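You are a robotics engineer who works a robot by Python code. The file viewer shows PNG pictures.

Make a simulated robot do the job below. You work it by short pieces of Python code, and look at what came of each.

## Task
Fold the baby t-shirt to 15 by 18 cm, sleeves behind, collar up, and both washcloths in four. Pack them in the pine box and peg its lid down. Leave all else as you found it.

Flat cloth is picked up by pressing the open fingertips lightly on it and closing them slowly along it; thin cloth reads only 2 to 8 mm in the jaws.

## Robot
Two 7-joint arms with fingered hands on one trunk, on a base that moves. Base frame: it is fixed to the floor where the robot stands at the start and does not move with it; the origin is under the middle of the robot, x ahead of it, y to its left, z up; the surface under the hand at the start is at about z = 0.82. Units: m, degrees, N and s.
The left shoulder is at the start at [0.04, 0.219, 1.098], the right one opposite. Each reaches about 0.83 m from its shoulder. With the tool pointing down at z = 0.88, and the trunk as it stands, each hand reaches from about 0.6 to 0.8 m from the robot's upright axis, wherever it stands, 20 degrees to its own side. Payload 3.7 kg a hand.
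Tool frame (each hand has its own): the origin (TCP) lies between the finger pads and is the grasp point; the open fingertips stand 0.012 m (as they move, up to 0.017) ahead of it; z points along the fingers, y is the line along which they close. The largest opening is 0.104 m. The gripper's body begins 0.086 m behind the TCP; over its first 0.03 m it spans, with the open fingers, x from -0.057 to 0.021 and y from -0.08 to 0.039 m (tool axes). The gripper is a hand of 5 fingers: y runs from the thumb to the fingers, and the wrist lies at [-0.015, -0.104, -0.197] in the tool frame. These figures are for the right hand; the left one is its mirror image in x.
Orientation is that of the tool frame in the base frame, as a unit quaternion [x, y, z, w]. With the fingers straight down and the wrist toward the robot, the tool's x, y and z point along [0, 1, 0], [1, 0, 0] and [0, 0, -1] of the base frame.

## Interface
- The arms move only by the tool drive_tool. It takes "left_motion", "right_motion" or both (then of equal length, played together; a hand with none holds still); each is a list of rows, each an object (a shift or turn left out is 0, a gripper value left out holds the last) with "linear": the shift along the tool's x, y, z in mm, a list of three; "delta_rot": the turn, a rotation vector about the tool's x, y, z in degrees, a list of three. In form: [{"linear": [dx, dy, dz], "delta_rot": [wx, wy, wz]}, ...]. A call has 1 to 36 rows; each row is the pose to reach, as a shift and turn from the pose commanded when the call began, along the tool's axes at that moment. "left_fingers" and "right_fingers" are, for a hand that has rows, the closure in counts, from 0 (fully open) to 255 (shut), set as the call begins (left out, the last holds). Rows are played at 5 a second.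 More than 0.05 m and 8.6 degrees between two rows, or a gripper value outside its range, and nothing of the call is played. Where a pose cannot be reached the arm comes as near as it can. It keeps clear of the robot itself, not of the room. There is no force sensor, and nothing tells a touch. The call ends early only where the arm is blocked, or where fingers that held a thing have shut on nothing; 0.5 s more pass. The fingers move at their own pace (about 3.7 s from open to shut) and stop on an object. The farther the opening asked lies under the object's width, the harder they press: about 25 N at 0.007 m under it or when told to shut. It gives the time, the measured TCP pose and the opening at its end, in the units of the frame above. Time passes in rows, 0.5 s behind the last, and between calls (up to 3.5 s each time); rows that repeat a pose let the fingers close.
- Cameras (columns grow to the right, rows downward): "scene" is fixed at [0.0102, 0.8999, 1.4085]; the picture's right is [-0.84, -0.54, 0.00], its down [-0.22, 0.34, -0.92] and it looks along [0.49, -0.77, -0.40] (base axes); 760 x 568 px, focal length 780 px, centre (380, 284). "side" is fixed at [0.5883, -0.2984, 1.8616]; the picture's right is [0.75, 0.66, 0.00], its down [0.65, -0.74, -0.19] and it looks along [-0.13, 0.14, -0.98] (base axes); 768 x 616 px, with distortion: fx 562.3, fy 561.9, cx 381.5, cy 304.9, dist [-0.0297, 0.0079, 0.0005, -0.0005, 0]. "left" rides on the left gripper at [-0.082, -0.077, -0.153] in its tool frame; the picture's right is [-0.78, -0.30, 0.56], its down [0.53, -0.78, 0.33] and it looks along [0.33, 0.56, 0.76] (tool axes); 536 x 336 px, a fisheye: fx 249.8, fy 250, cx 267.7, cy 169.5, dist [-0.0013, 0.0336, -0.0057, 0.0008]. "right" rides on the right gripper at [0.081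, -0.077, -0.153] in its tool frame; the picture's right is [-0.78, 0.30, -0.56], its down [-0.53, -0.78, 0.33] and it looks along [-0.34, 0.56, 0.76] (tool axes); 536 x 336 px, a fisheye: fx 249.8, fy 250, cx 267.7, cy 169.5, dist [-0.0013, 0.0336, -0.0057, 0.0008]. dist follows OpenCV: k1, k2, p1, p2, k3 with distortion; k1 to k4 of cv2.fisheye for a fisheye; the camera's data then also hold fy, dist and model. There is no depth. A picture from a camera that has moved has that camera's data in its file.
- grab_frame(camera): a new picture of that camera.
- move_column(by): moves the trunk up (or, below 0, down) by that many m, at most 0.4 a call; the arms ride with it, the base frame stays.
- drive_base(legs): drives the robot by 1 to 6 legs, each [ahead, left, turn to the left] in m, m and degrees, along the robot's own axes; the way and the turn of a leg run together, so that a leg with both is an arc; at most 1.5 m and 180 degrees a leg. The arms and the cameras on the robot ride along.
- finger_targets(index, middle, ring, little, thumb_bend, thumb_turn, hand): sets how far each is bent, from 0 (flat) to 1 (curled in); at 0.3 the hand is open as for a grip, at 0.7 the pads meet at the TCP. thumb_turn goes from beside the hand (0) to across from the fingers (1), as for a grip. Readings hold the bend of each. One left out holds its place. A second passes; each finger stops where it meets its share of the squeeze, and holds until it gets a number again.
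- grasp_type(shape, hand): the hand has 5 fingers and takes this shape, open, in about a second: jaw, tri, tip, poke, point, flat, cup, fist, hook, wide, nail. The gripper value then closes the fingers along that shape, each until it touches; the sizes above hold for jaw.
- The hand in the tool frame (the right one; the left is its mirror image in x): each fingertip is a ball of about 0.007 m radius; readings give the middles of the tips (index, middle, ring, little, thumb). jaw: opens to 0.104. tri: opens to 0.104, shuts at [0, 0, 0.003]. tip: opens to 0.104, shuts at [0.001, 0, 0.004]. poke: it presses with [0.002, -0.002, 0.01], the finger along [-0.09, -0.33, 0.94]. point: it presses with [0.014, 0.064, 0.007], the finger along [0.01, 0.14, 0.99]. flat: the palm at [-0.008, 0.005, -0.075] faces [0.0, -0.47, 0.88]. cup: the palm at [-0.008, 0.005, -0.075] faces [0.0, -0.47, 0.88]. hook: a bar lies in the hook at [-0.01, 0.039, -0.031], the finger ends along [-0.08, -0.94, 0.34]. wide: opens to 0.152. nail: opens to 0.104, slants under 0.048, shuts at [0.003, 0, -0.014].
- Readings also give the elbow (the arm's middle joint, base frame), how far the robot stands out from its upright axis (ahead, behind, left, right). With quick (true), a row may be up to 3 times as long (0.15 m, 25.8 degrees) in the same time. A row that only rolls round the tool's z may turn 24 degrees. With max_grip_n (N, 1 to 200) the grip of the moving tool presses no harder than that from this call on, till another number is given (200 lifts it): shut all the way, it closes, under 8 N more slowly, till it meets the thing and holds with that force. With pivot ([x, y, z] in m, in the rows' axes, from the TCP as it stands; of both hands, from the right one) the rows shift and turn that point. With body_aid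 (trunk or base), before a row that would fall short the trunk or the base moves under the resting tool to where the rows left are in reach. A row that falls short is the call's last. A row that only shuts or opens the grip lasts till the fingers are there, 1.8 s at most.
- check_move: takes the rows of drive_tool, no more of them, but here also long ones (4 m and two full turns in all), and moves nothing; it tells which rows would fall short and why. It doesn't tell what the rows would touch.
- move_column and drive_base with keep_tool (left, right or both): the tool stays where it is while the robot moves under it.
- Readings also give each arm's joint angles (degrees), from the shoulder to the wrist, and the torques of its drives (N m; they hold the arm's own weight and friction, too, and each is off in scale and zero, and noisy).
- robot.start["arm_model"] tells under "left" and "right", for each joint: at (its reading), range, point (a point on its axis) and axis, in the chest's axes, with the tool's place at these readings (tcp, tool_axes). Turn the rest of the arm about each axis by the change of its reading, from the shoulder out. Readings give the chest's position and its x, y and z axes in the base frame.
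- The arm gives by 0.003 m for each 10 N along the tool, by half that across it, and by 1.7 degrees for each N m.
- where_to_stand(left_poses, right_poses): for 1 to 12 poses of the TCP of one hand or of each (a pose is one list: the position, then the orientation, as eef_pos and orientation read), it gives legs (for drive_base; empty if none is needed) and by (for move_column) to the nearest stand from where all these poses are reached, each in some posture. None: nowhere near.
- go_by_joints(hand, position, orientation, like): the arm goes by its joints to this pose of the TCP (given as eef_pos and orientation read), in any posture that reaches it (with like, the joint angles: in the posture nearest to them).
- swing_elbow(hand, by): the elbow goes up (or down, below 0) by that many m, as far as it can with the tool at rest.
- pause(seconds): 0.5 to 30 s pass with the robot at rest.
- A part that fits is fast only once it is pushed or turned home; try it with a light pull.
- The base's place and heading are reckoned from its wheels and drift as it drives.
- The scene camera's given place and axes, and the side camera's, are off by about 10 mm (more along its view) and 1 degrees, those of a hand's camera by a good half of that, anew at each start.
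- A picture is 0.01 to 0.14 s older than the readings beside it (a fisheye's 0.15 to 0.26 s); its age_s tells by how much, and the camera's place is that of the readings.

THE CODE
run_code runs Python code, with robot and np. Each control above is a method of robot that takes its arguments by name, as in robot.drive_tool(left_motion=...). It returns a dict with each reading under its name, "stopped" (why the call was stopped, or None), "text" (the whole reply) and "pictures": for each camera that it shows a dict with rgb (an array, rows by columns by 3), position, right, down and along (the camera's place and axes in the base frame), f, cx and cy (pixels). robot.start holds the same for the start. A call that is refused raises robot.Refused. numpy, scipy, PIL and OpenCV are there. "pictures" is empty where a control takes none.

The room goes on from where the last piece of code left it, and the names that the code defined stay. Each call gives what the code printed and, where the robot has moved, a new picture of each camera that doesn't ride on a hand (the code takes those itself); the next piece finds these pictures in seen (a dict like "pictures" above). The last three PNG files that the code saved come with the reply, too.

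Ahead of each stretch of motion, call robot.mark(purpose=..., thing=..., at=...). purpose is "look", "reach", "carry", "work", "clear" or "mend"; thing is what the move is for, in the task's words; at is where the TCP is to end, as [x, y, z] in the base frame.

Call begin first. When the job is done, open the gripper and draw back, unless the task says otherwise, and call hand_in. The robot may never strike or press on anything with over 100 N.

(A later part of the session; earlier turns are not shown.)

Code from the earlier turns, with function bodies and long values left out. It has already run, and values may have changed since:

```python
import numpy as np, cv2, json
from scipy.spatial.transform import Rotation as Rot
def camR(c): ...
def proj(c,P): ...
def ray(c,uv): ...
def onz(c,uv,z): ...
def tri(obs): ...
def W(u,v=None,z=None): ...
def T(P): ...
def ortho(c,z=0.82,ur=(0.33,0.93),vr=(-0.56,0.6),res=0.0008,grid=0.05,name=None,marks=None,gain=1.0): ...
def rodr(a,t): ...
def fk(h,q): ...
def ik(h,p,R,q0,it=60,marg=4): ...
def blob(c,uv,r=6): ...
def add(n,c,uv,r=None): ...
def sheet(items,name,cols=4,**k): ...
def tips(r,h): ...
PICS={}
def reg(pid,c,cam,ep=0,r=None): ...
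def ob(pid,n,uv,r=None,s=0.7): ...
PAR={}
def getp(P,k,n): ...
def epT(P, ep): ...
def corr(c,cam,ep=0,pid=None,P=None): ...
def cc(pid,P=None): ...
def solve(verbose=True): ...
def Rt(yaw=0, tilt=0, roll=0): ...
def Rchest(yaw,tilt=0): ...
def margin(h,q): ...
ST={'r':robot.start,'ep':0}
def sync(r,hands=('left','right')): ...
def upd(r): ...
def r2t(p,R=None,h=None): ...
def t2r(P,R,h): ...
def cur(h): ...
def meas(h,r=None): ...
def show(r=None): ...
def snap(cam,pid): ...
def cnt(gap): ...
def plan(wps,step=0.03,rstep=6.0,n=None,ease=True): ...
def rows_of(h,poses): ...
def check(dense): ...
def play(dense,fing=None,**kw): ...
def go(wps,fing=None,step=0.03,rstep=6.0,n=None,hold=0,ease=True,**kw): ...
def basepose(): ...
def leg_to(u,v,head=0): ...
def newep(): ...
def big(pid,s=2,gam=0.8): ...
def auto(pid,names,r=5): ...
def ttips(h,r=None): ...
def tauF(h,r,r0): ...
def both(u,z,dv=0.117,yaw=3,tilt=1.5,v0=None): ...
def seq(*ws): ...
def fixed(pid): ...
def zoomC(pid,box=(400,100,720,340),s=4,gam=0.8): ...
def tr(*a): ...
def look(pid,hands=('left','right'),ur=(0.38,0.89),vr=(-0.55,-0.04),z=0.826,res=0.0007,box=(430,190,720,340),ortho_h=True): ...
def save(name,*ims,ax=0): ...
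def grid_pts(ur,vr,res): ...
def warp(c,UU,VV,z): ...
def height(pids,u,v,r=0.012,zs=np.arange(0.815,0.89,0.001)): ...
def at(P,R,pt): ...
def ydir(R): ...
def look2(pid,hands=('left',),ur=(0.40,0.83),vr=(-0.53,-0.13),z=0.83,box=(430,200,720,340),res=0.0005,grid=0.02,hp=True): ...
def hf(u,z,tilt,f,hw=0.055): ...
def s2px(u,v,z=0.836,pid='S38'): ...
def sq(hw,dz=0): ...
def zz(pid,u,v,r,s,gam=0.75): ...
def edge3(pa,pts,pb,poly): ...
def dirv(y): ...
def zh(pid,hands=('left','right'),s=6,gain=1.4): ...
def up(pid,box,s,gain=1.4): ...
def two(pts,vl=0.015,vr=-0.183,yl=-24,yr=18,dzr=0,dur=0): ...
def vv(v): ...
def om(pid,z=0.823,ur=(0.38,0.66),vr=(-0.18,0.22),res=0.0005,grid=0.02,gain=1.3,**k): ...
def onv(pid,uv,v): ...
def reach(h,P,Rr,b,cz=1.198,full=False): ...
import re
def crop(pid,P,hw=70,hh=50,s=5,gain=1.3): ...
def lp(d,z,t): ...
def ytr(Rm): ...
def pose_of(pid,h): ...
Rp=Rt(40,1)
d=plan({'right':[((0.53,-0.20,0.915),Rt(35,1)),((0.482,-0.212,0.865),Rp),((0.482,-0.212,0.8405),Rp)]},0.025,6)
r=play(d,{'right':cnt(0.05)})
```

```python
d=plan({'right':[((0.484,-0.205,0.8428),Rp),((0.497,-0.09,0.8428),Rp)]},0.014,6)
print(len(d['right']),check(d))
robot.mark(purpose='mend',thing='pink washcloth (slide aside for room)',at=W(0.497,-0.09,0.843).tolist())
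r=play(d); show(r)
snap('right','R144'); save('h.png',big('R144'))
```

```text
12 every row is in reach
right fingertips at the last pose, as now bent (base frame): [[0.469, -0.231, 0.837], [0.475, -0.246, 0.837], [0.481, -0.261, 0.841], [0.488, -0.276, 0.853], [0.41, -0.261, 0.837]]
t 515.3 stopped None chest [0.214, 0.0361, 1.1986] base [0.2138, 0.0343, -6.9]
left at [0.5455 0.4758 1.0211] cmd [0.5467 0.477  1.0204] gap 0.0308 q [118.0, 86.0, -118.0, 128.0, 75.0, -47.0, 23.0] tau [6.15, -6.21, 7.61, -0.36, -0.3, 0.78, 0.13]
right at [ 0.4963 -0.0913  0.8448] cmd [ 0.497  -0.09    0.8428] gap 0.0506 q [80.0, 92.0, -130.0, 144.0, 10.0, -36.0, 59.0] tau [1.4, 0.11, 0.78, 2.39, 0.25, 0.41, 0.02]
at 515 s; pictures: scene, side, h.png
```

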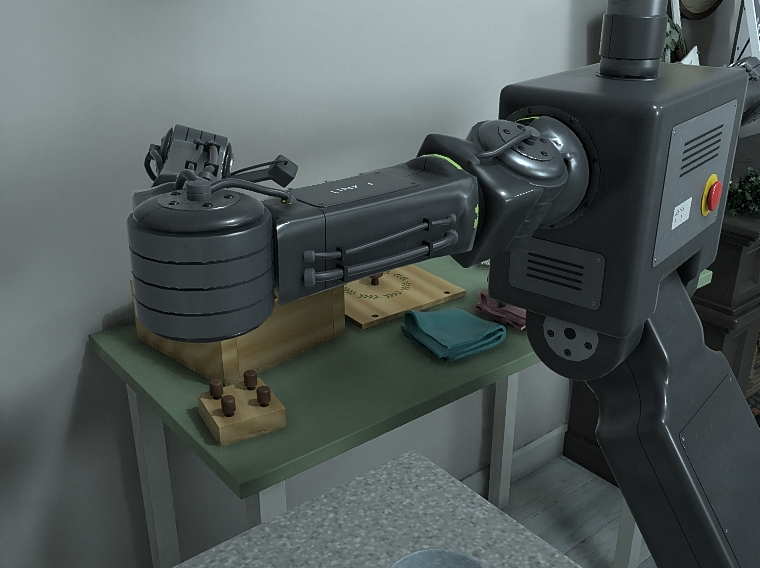

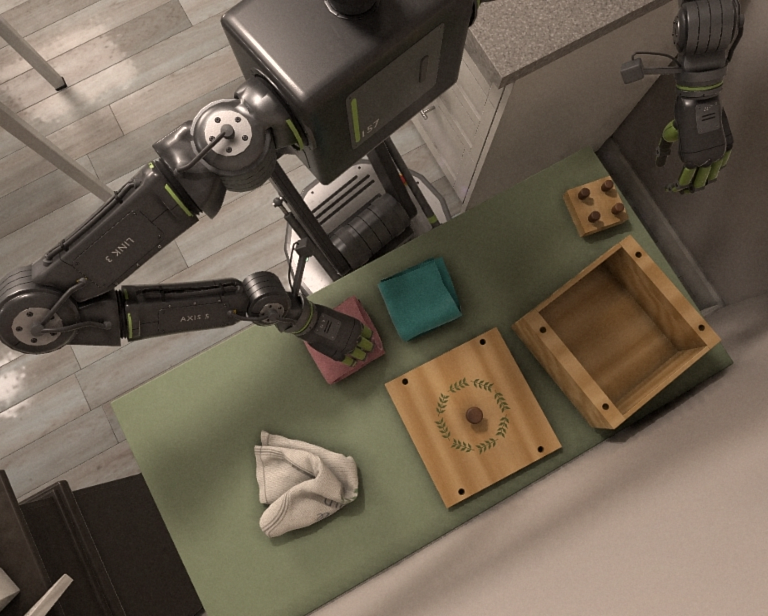

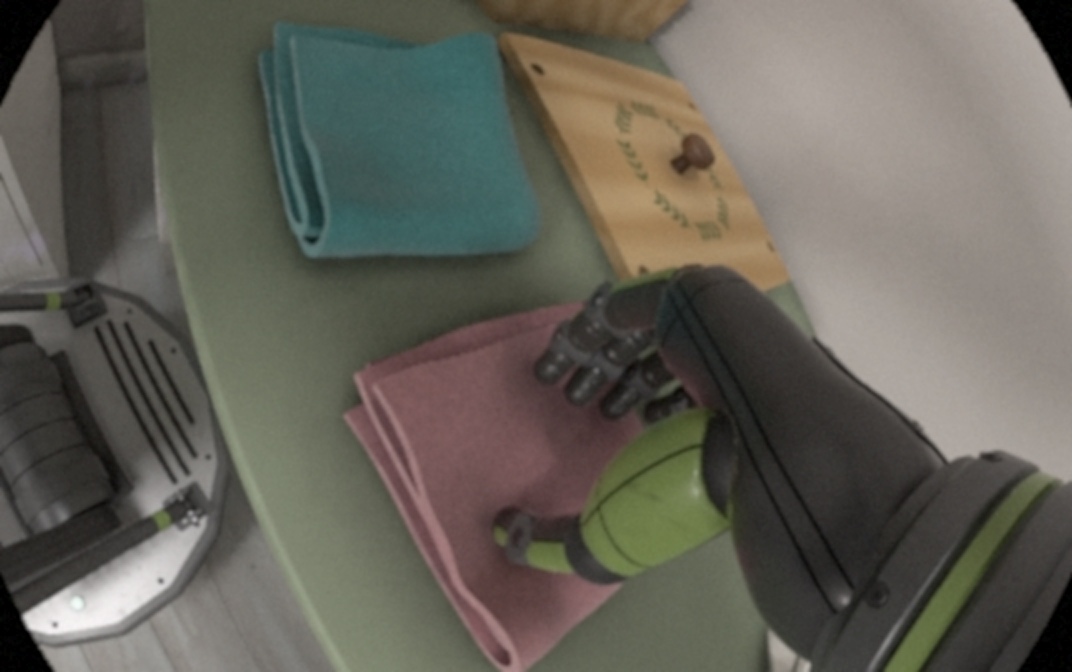

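```python
Rs=Rt(50,4)
d=plan({'right':[((0.505,-0.10,0.89),Rp),((0.59,-0.23,0.925),Rt(46,2)),((0.636,-0.302,0.885),Rs),((0.636,-0.302,0.848),Rs)]},0.028,6)
print(len(d['right']),check(d))
robot.mark(purpose='mend',thing='baby t-shirt',at=W(0.636,-0.302,0.848).tolist())
r=play(d); show(r); print(ttips('right'))
snap('right','R145'); save('h.png',big('R145'))
```

```text
15 right hand would fall short: row 1, 2, 3, 4 (row 1: joint 4 at its end (1 is at the shoulder); short by 0.005 m and 0.0 degrees; another posture of the arm reaches the last pose; with body_aid the robot looks for a place from which the rows are in reach)
right fingertips at the last pose, as now bent (base frame): [[0.53, -0.471, 0.844], [0.539, -0.485, 0.844], [0.547, -0.5, 0.848], [0.555, -0.513, 0.86], [0.477, -0.51, 0.84]]
t 516.0 stopped None chest [0.2141, 0.0363, 1.1985] base [0.2138, 0.0344, -6.9]
left at [0.5458 0.4759 1.0209] cmd [0.5467 0.477  1.0204] gap 0.0308 q [118.0, 86.0, -118.0, 128.0, 75.0, -47.0, 23.0] tau [6.34, -6.41, 7.54, -0.25, -0.29, 0.74, 0.16]
right at [ 0.4973 -0.0916  0.8489] cmd [ 0.636 -0.302  0.848] gap 0.049 q [80.0, 93.0, -129.0, 144.0, 12.0, -35.0, 57.0] tau [2.56, 1.56, 2.38, 2.08, -0.16, 0.38, -0.02]
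[[ 0.5181 -0.0655  0.8446]
 [ 0.5295 -0.0785  0.8459]
 [ 0.5404 -0.0912  0.8485]
 [ 0.5511 -0.1022  0.8614]
 [ 0.4713 -0.1127  0.8463]]
at 516 s; pictures: scene, side, h.png
```

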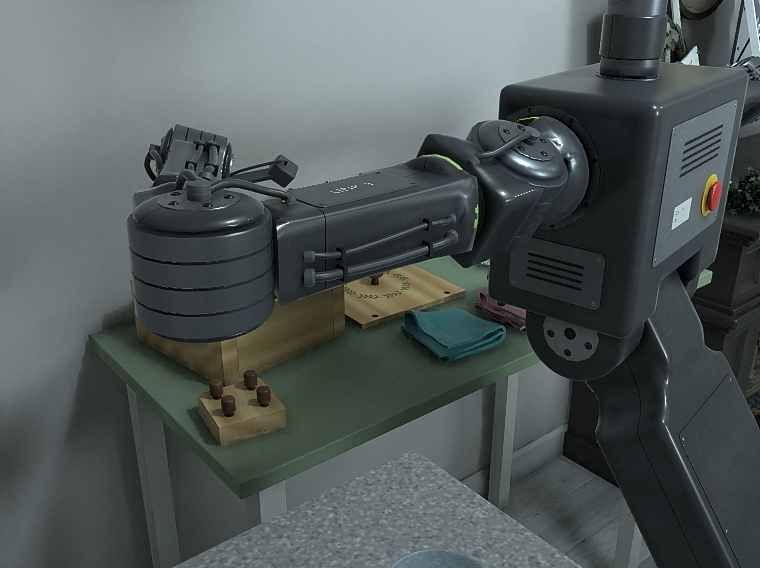

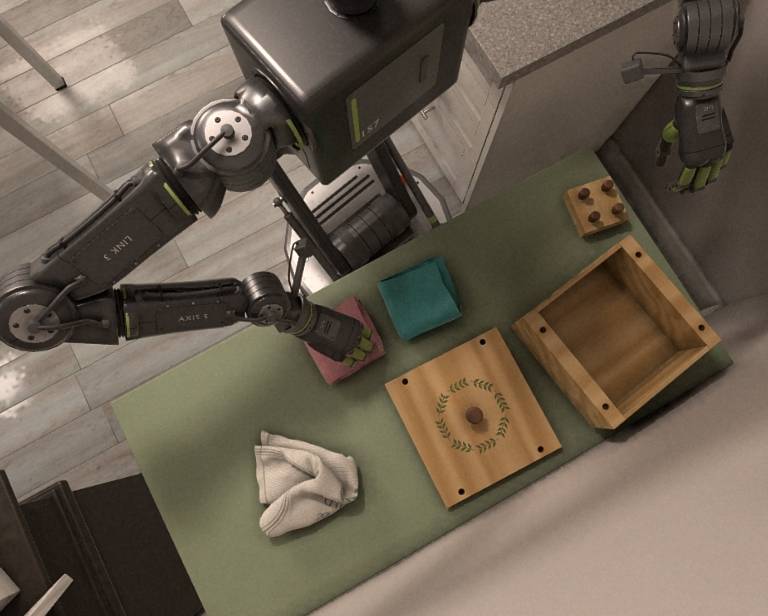

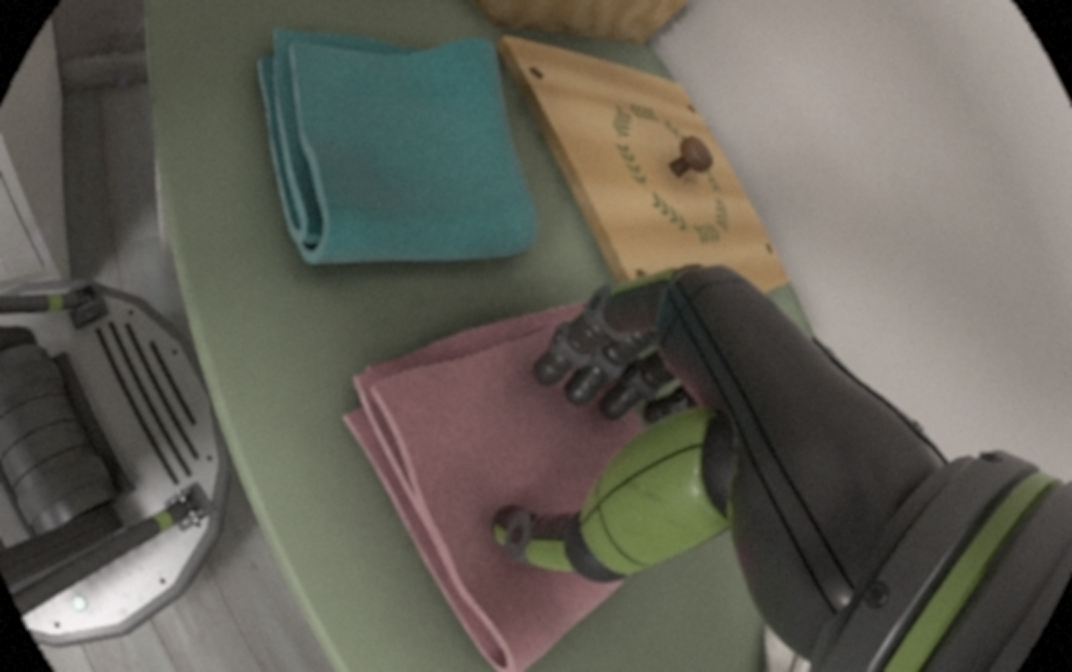

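```python
sync(r,['right'])
_play0=play
def play(dense,fing=None,chk=True,**kw):
    if chk and len(next(iter(dense.values())))<=36 and 'body_aid' not in kw:
        t=check(dense)
        if not t.startswith('every'): print('NOT PLAYED:',t); raise RuntimeError('short')
    r=_play0(dense,fing,**kw)
    for h in dense:
        if np.linalg.norm(meas(h,r)-dense[h][-1][0])>0.012: print('OFF',h,meas(h,r),dense[h][-1][0],r['text'][:300]); sync(r,[h])
    return r
d=plan({'right':[((0.503,-0.094,0.872),Rt(41,-7)),((0.53,-0.13,0.91),Rt(43,-11)),((0.60,-0.25,0.92),Rt(48,-1)),((0.636,-0.302,0.885),Rs),((0.636,-0.302,0.848),Rs)]},0.028,6)
print(len(d['right']))
r=play(d); show(r); print(ttips('right'))
snap('right','R145'); save('h.png',big('R145'))
```

```text
15
NOT PLAYED: right hand would fall short: row 1, 2, 3 (row 1: joint 4 at its end (1 is at the shoulder); short by 0.004 m and 1.0 degrees; another posture of the arm reaches the last pose; with body_aid the robot looks for a place from which the rows are in reach)
right fingertips at the last pose, as now bent (base frame): [[0.53, -0.471, 0.842], [0.539, -0.485, 0.843], [0.548, -0.5, 0.846], [0.555, -0.513, 0.859], [0.476, -0.509, 0.839]]
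Traceback (most recent call last):
  File "code226", line 13, in <module>
    r=play(d); show(r); print(ttips('right'))
  File "code226", line 6, in play
    if not t.startswith('every'): print('NOT PLAYED:',t); raise RuntimeError('short')
                                                          ^^^^^^^^^^^^^^^^^^^^^^^^^^^
RuntimeError: short
at 516 s; pictures: scene, side
```

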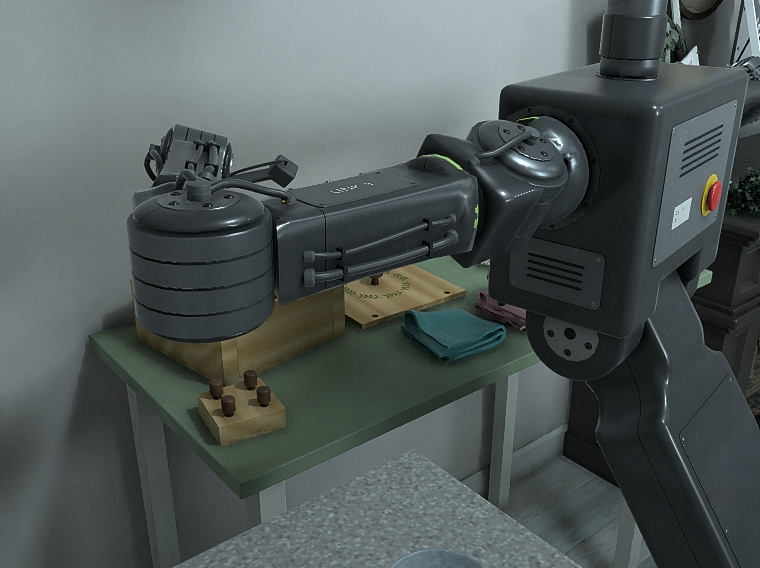

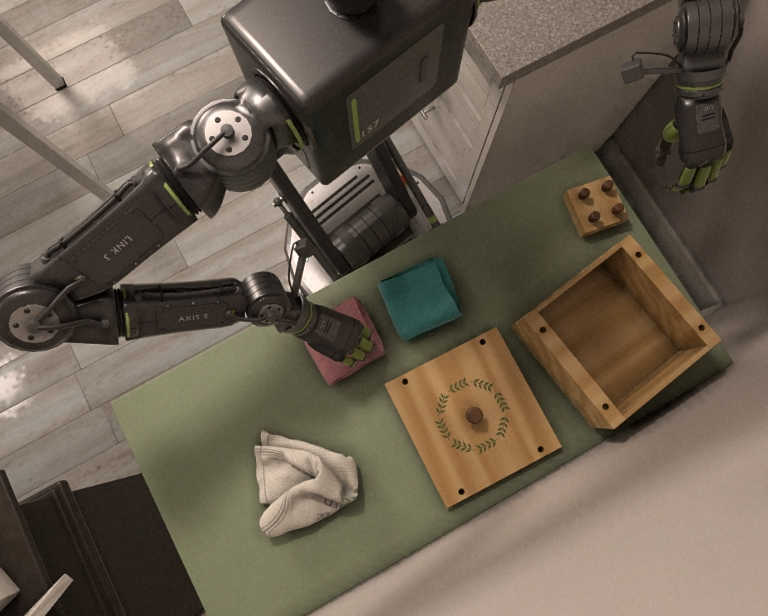

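```python
for nm,w in {'a':[((0.499,-0.093,0.867),Rt(42,-9,4)),((0.505,-0.10,0.89),Rt(45,-16,8)),((0.55,-0.17,0.92),Rt(47,-12,4))],
             'b':[((0.499,-0.093,0.867),Rt(42,-13,0)),((0.505,-0.10,0.89),Rt(45,-22,0)),((0.55,-0.17,0.92),Rt(47,-12,0))],
             'c':[((0.499,-0.093,0.867),Rt(42,-6,9)),((0.505,-0.10,0.89),Rt(45,-10,16)),((0.55,-0.17,0.92),Rt(47,-8,8))]}.items():
    d=plan({'right':w+[((0.61,-0.265,0.915),Rt(49,0)),((0.636,-0.302,0.885),Rs),((0.636,-0.302,0.848),Rs)]},0.028,6)
    print(nm,len(d['right']),check(d)[:150])
```

```text
a 17 every row is in reach
right fingertips at the last pose, as now bent (base frame): [[0.53, -0.471, 0.842], [0.539, -0.485, 0.843], [0.548, -0.5, 0.846
b 18 every row is in reach
right fingertips at the last pose, as now bent (base frame): [[0.53, -0.471, 0.842], [0.539, -0.485, 0.843], [0.548, -0.5, 0.846
c 17 every row is in reach
right fingertips at the last pose, as now bent (base frame): [[0.53, -0.471, 0.842], [0.539, -0.485, 0.843], [0.548, -0.5, 0.846
at 516 s; pictures: scene, side
```

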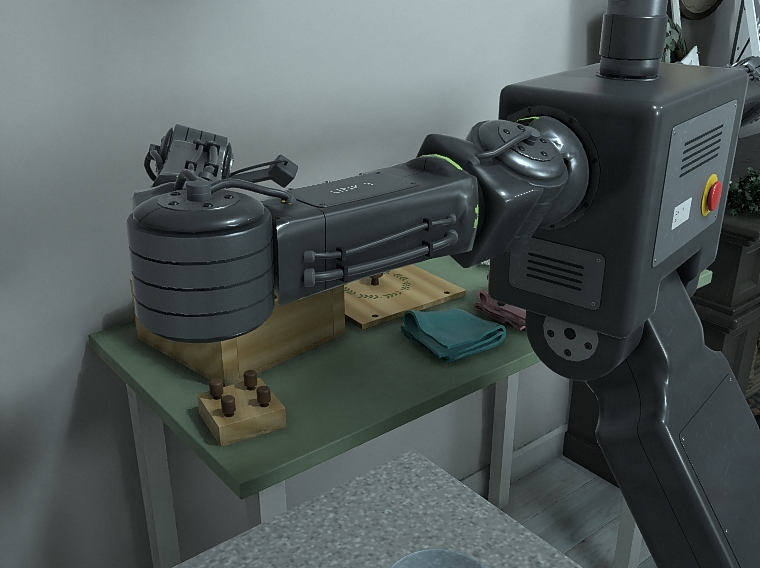

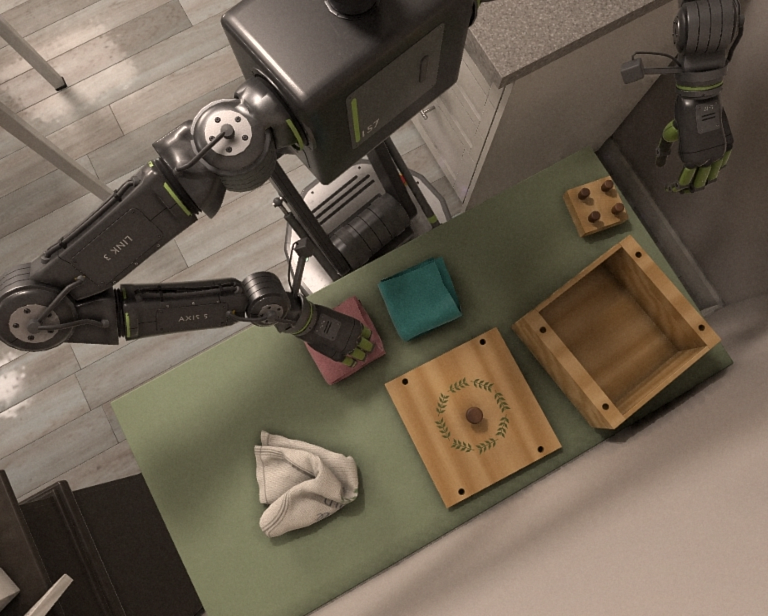

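```python
w=[((0.499,-0.093,0.867),Rt(42,-9,4)),((0.505,-0.10,0.89),Rt(45,-16,8)),((0.55,-0.17,0.92),Rt(47,-12,4))]
d=plan({'right':w+[((0.61,-0.265,0.915),Rt(49,0)),((0.636,-0.302,0.885),Rs),((0.636,-0.302,0.848),Rs)]},0.028,6)
r=play(d); show(r); print(ttips('right'))
snap('right','R145'); save('h.png',big('R145'))
```

```text
t 520.6 stopped None chest [0.2145, 0.0353, 1.1986] base [0.2138, 0.0343, -6.9]
left at [0.5461 0.4751 1.021 ] cmd [0.5467 0.477  1.0204] gap 0.0308 q [118.0, 86.0, -118.0, 128.0, 75.0, -47.0, 23.0] tau [6.19, -6.32, 7.4, -0.6, -0.3, 0.78, 0.15]
right at [ 0.6363 -0.3018  0.8471] cmd [ 0.636 -0.302  0.848] gap 0.0499 q [93.0, 97.0, -124.0, 92.0, 137.0, -36.0, -77.0] tau [4.1, -1.35, 4.64, -0.56, 0.71, 0.09, -0.05]
[[ 0.6522 -0.2729  0.8467]
 [ 0.6659 -0.2842  0.8447]
 [ 0.6787 -0.2943  0.8487]
 [ 0.6906 -0.3039  0.8617]
 [ 0.6155 -0.3269  0.842 ]]
at 521 s; pictures: scene, side, h.png
```

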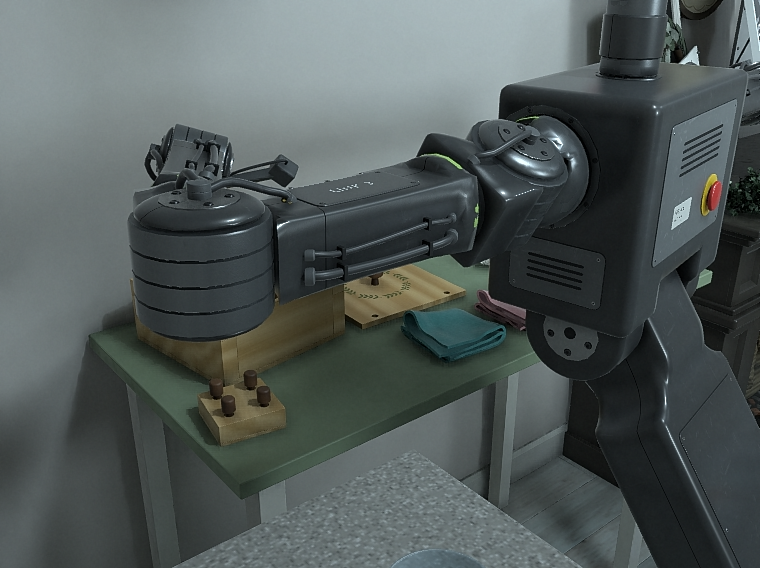

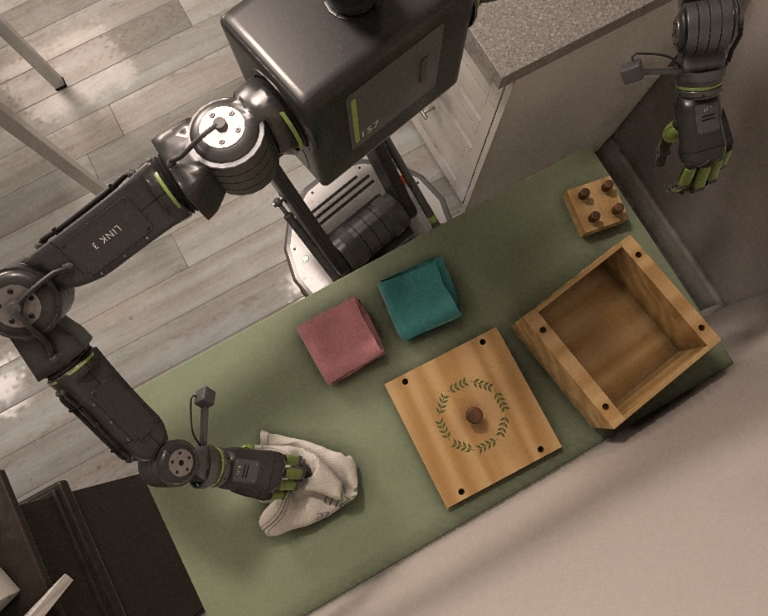

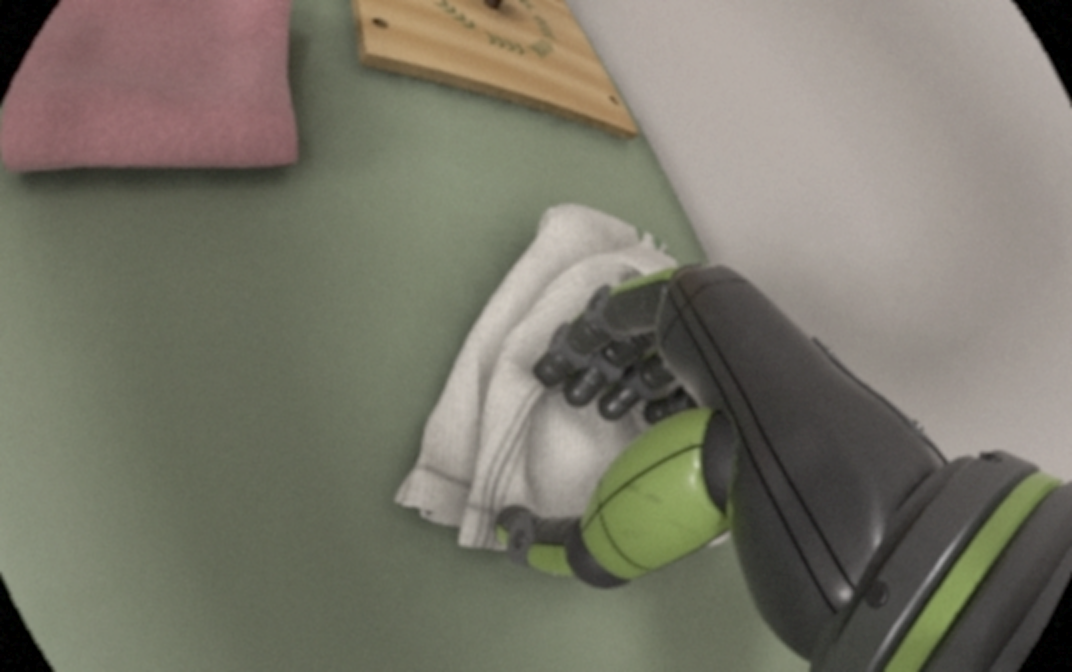

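```python
r0=r
r=go({'right':[((0.636,-0.302,0.8415),Rs)]},n=2); show(r); print(ttips('right')); print(tauF('right',r,r0))
snap('right','R146'); save('h.png',up('R146',(180,90,390,310),5,1.15))
```

```text
t 521.5 stopped None chest [0.2144, 0.0355, 1.1986] base [0.2138, 0.0343, -6.9]
left at [0.5459 0.4753 1.021 ] cmd [0.5467 0.477  1.0204] gap 0.0308 q [118.0, 86.0, -118.0, 128.0, 75.0, -47.0, 23.0] tau [6.17, -6.19, 7.36, -0.4, -0.31, 0.77, 0.15]
right at [ 0.6362 -0.3015  0.8416] cmd [ 0.636  -0.302   0.8415] gap 0.0497 q [93.0, 96.0, -125.0, 92.0, 139.0, -35.0, -78.0] tau [4.29, -0.91, 4.02, -0.8, 0.62, -0.01, -0.1]
[[ 0.652  -0.2731  0.8403]
 [ 0.6659 -0.2839  0.8393]
 [ 0.6786 -0.294   0.8432]
 [ 0.6905 -0.3036  0.8562]
 [ 0.6154 -0.3266  0.8365]]
[ 0.884   0.5454 -0.2113]
at 522 s; pictures: scene, side, h.png
```

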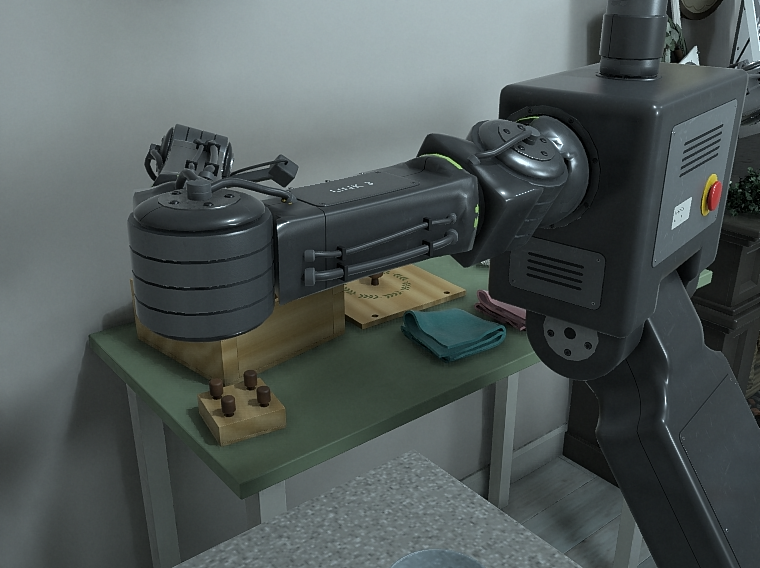

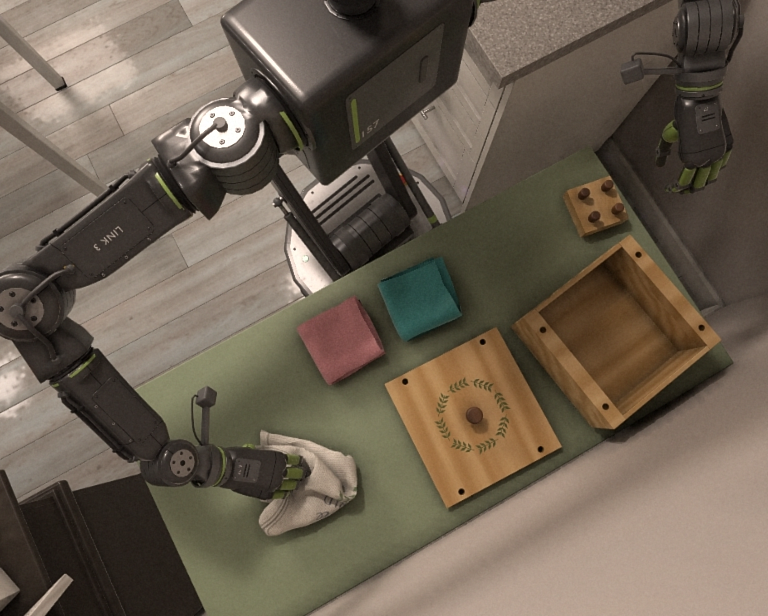

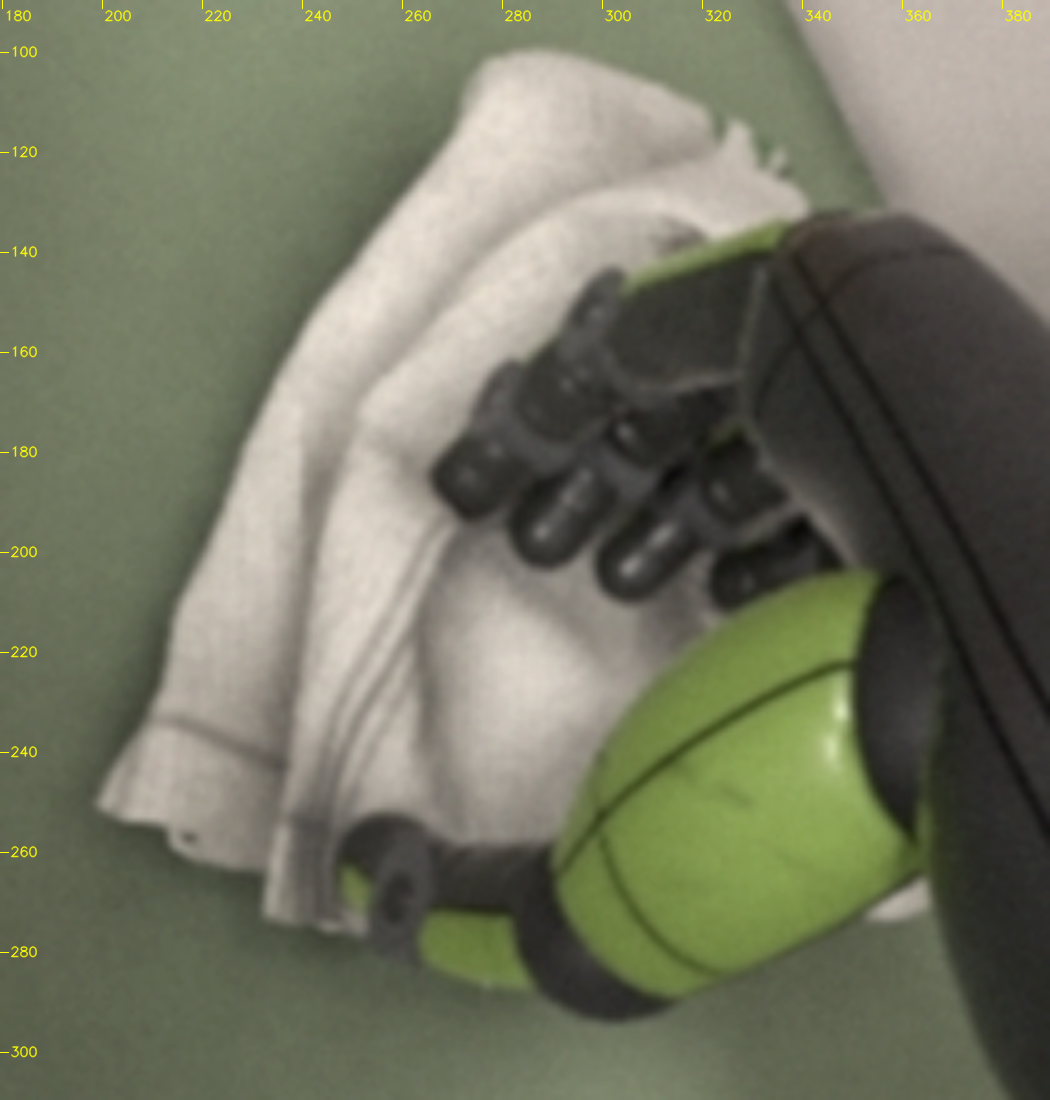

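```python
d=plan({'right':[((0.634,-0.302,0.8385),Rt(49.5,4)),((0.56,-0.293,0.8385),Rt(24,4)),((0.485,-0.288,0.8385),Rt(-2,4))]},0.013,4)
print(len(d['right']))
robot.mark(purpose='mend',thing='baby t-shirt',at=W(0.485,-0.288,0.8385).tolist())
r=play(d); show(r); print(ttips('right'))
snap('right','R147'); snap('side','S147'); save('h.png',up('R147',(180,90,390,310),5,1.15)); save('s.png',om('S147',z=0.84,ur=(0.38,0.70),vr=(-0.48,-0.12),res=0.0004))
```

```text
16
t 526.1 stopped None chest [0.2134, 0.0363, 1.1988] base [0.2138, 0.0344, -6.9]
left at [0.545  0.4757 1.0214] cmd [0.5467 0.477  1.0204] gap 0.0308 q [120.0, 86.0, -120.0, 128.0, 75.0, -46.0, 23.0] tau [6.2, -6.34, 7.46, -0.31, -0.33, 0.76, 0.13]
right at [ 0.4842 -0.2876  0.8375] cmd [ 0.485  -0.288   0.8385] gap 0.0501 q [102.0, 139.0, -137.0, 133.0, 32.0, -32.0, 33.0] tau [-4.63, -2.82, 3.59, 1.92, 0.07, 0.6, -0.09]
[[ 0.5162 -0.2824  0.8363]
 [ 0.5163 -0.3     0.8351]
 [ 0.5163 -0.3163  0.8389]
 [ 0.5161 -0.3317  0.8518]
 [ 0.4519 -0.2859  0.8315]]
at 526 s; pictures: scene, side, h.png, s.png
```

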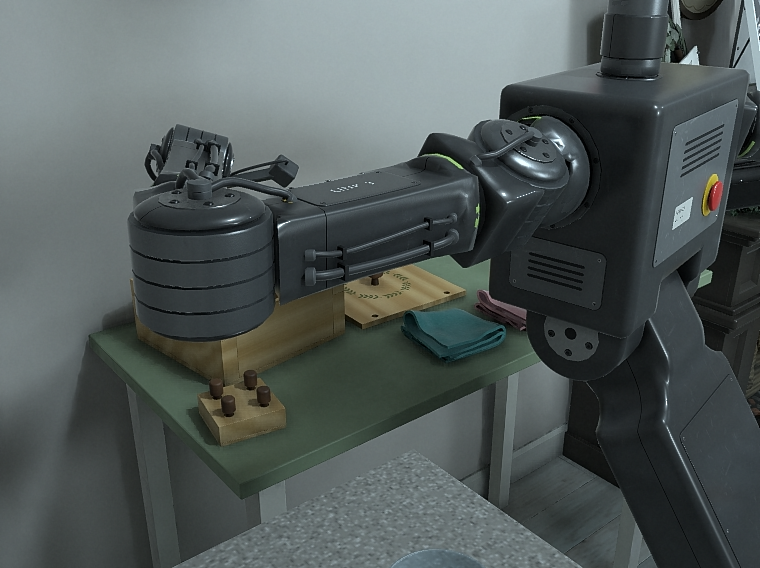

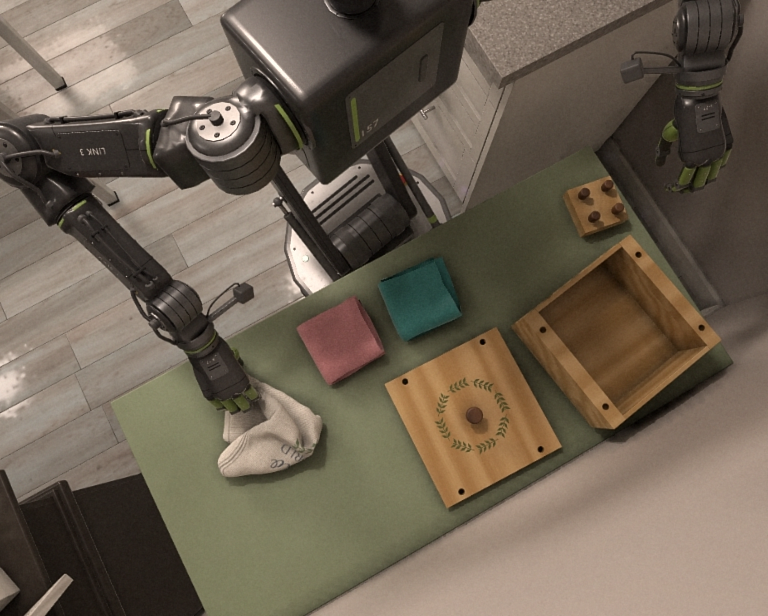

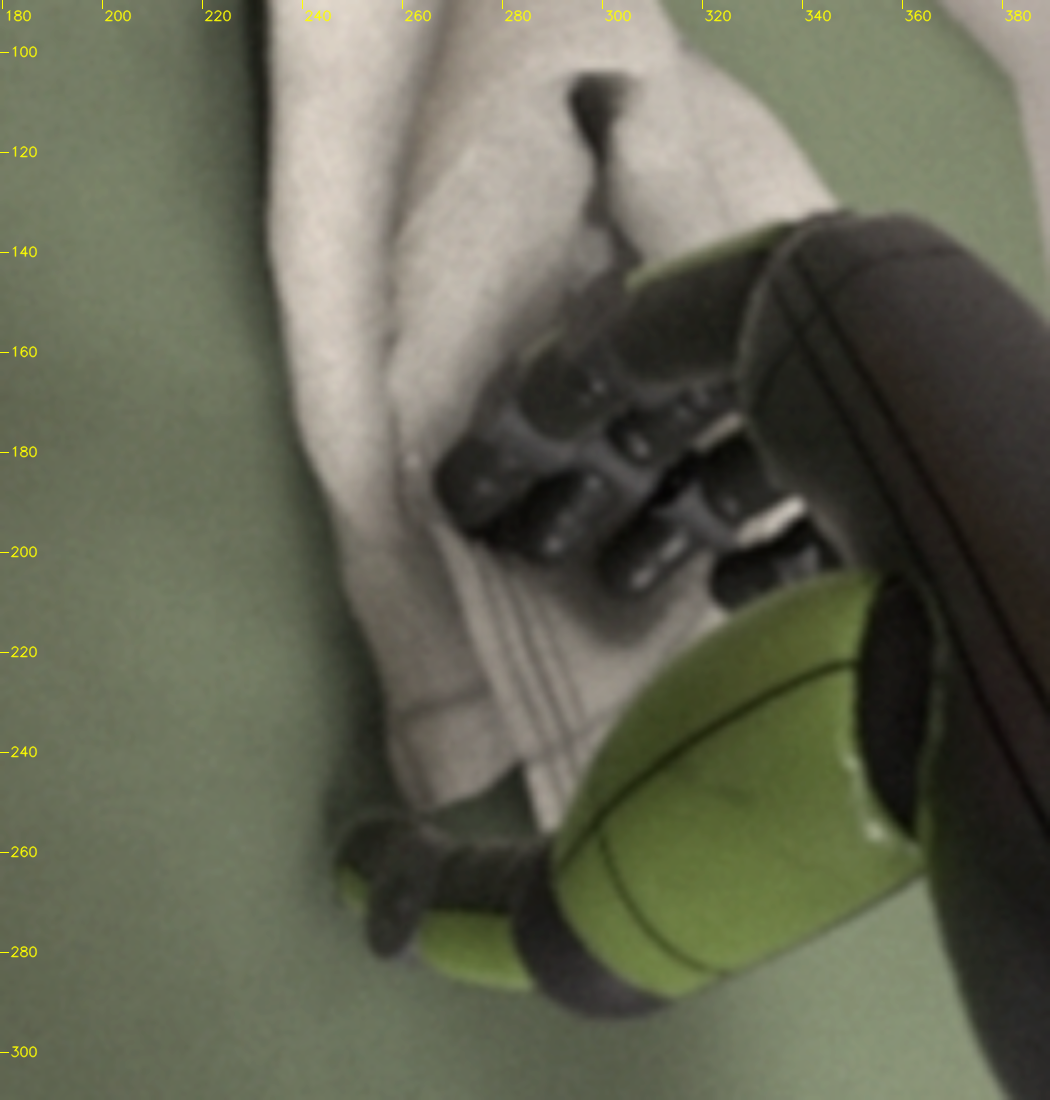

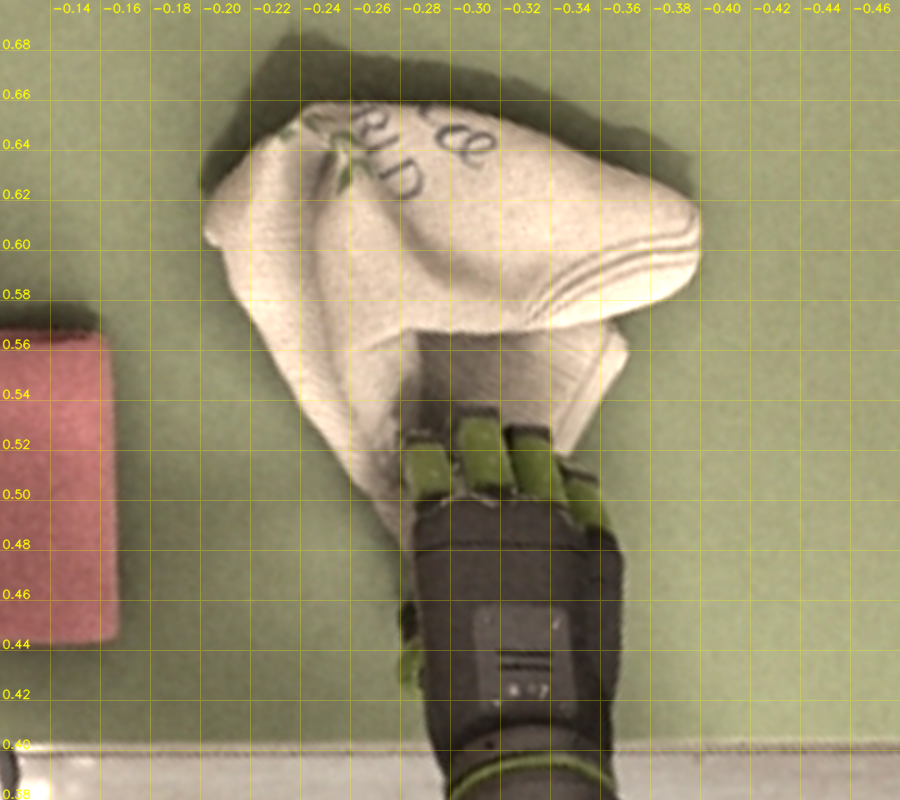

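```python
d=plan({'right':[((0.487,-0.286,0.885),Rt(0,2)),((0.55,-0.19,0.95),Rt(18,-2)),((0.615,-0.03,0.97),Rt(36,0))]},0.035,6)
robot.mark(purpose='clear',thing='baby t-shirt',at=W(0.615,-0.03,0.97).tolist())
r=play(d,{'right':cnt(0.03)})
robot.mark(purpose='mend',thing='baby t-shirt',at=W(0.54,-0.52,0.97).tolist())
r=upd(robot.drive_base(legs=[leg_to(0.148,-0.295,0)])); newep(); sync(r); show(r)
look2('148',['left','right'],box=None,ur=(0.38,0.72),vr=(-0.48,-0.12),z=0.835,res=0.0007)
```

```text
t 532.5 stopped None chest [0.0492, -0.3211, 1.1983] base [0.0475, -0.3256, -17.9]
left at [0.5685 0.009  1.0196] cmd [0.5685 0.009  1.0196] gap 0.0308 q [120.0, 86.0, -120.0, 128.0, 75.0, -46.0, 23.0] tau [6.64, -6.91, 7.87, 0.05, -0.4, 0.72, 0.21]
right at [ 0.5387 -0.502   0.9708] cmd [ 0.5387 -0.502   0.9708] gap 0.0288 q [84.0, 76.0, -92.0, 136.0, 58.0, -57.0, 45.0] tau [7.71, 0.87, 4.11, -0.5, -0.1, 0.45, -0.12]
at 532 s; pictures: scene, side, a148.png, h148.png
```

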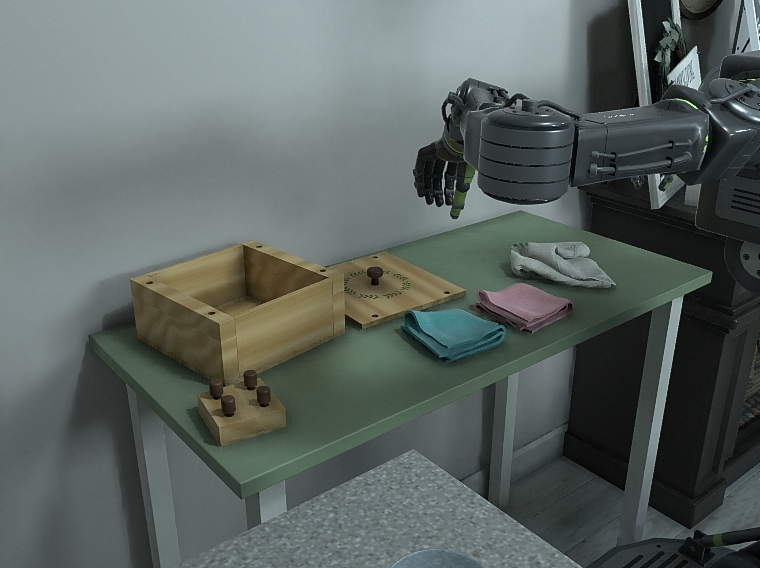

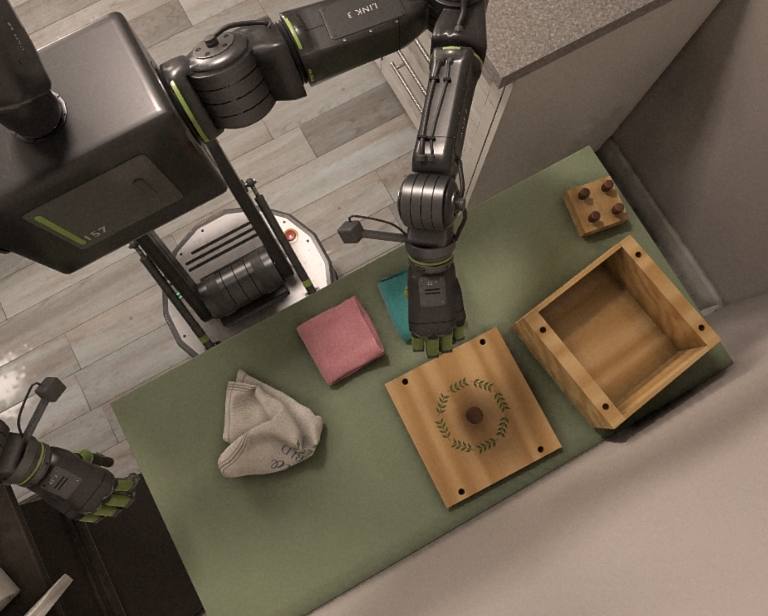

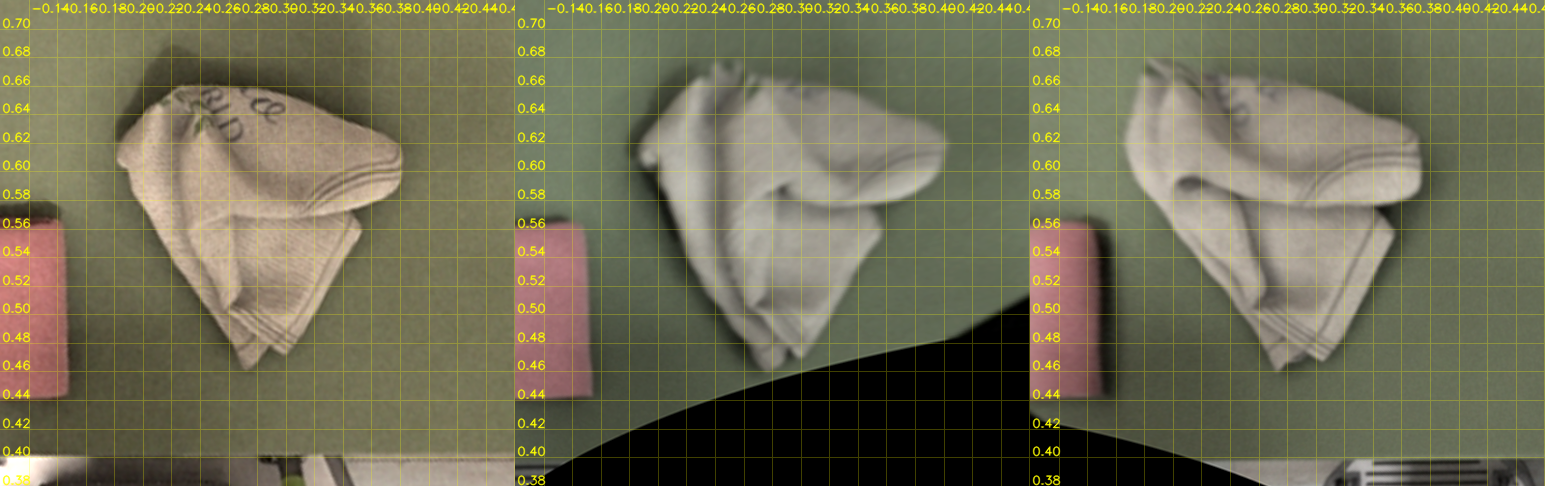

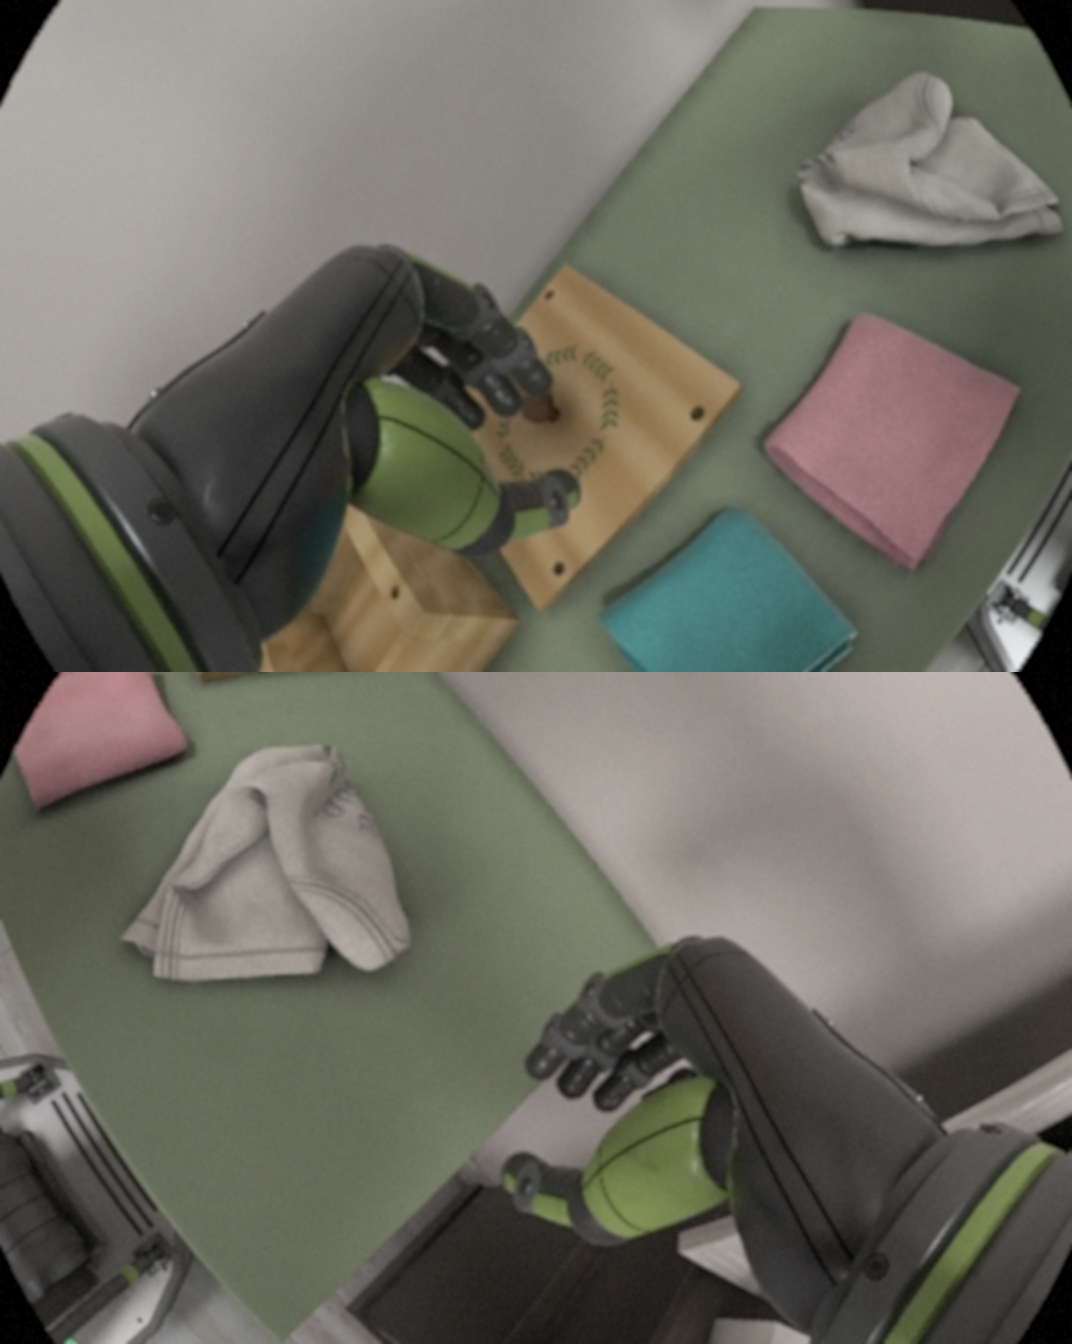

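```python
for n,uv in [('lNR',(349,206.5)),('lNL',(279.5,284)),('lFR',(274.5,147.5)),('bNR',(197.5,296.5))]:
    print(n,ob('L148',n,uv,r=4),proj(cc('L148'),PAR[('pt',n)]))
solve(False); print(PAR[('ep',ST['ep'])]); show()
save('h.png',np.concatenate([up('R148',(50,25,215,165),5,1.2),up('L148',(390,15,536,155),5,1.2)],1))
save('c.png',up('C148',(495,225,630,305),9,1.25))
save('s.png',up('S148',(205,360,335,490),7,1.25))
```

```text
lNR [348.4015 206.3537] [345.6418 206.345 ]
lNL [279.0006 284.0313] [274.8607 283.2145]
lFR [274.1124 147.155 ] [272.2458 146.527 ]
bNR [197.0486 296.0459] [192.6692 293.6921]
[-0.0017  0.0092 -0.0253]
t 532.5 stopped None chest [0.0492, -0.3211, 1.1983] base [0.0475, -0.3256, -17.9]
left at [0.572  0.0121 1.0198] cmd [0.572  0.0121 1.0198] gap 0.0308 q [120.0, 86.0, -120.0, 128.0, 75.0, -46.0, 23.0] tau [6.64, -6.91, 7.87, 0.05, -0.4, 0.72, 0.21]
right at [ 0.5366 -0.4985  0.9706] cmd [ 0.5366 -0.4985  0.9706] gap 0.0288 q [84.0, 76.0, -92.0, 136.0, 58.0, -57.0, 45.0] tau [7.71, 0.87, 4.11, -0.5, -0.1, 0.45, -0.12]
at 532 s; pictures: h.png, c.png, s.png
```

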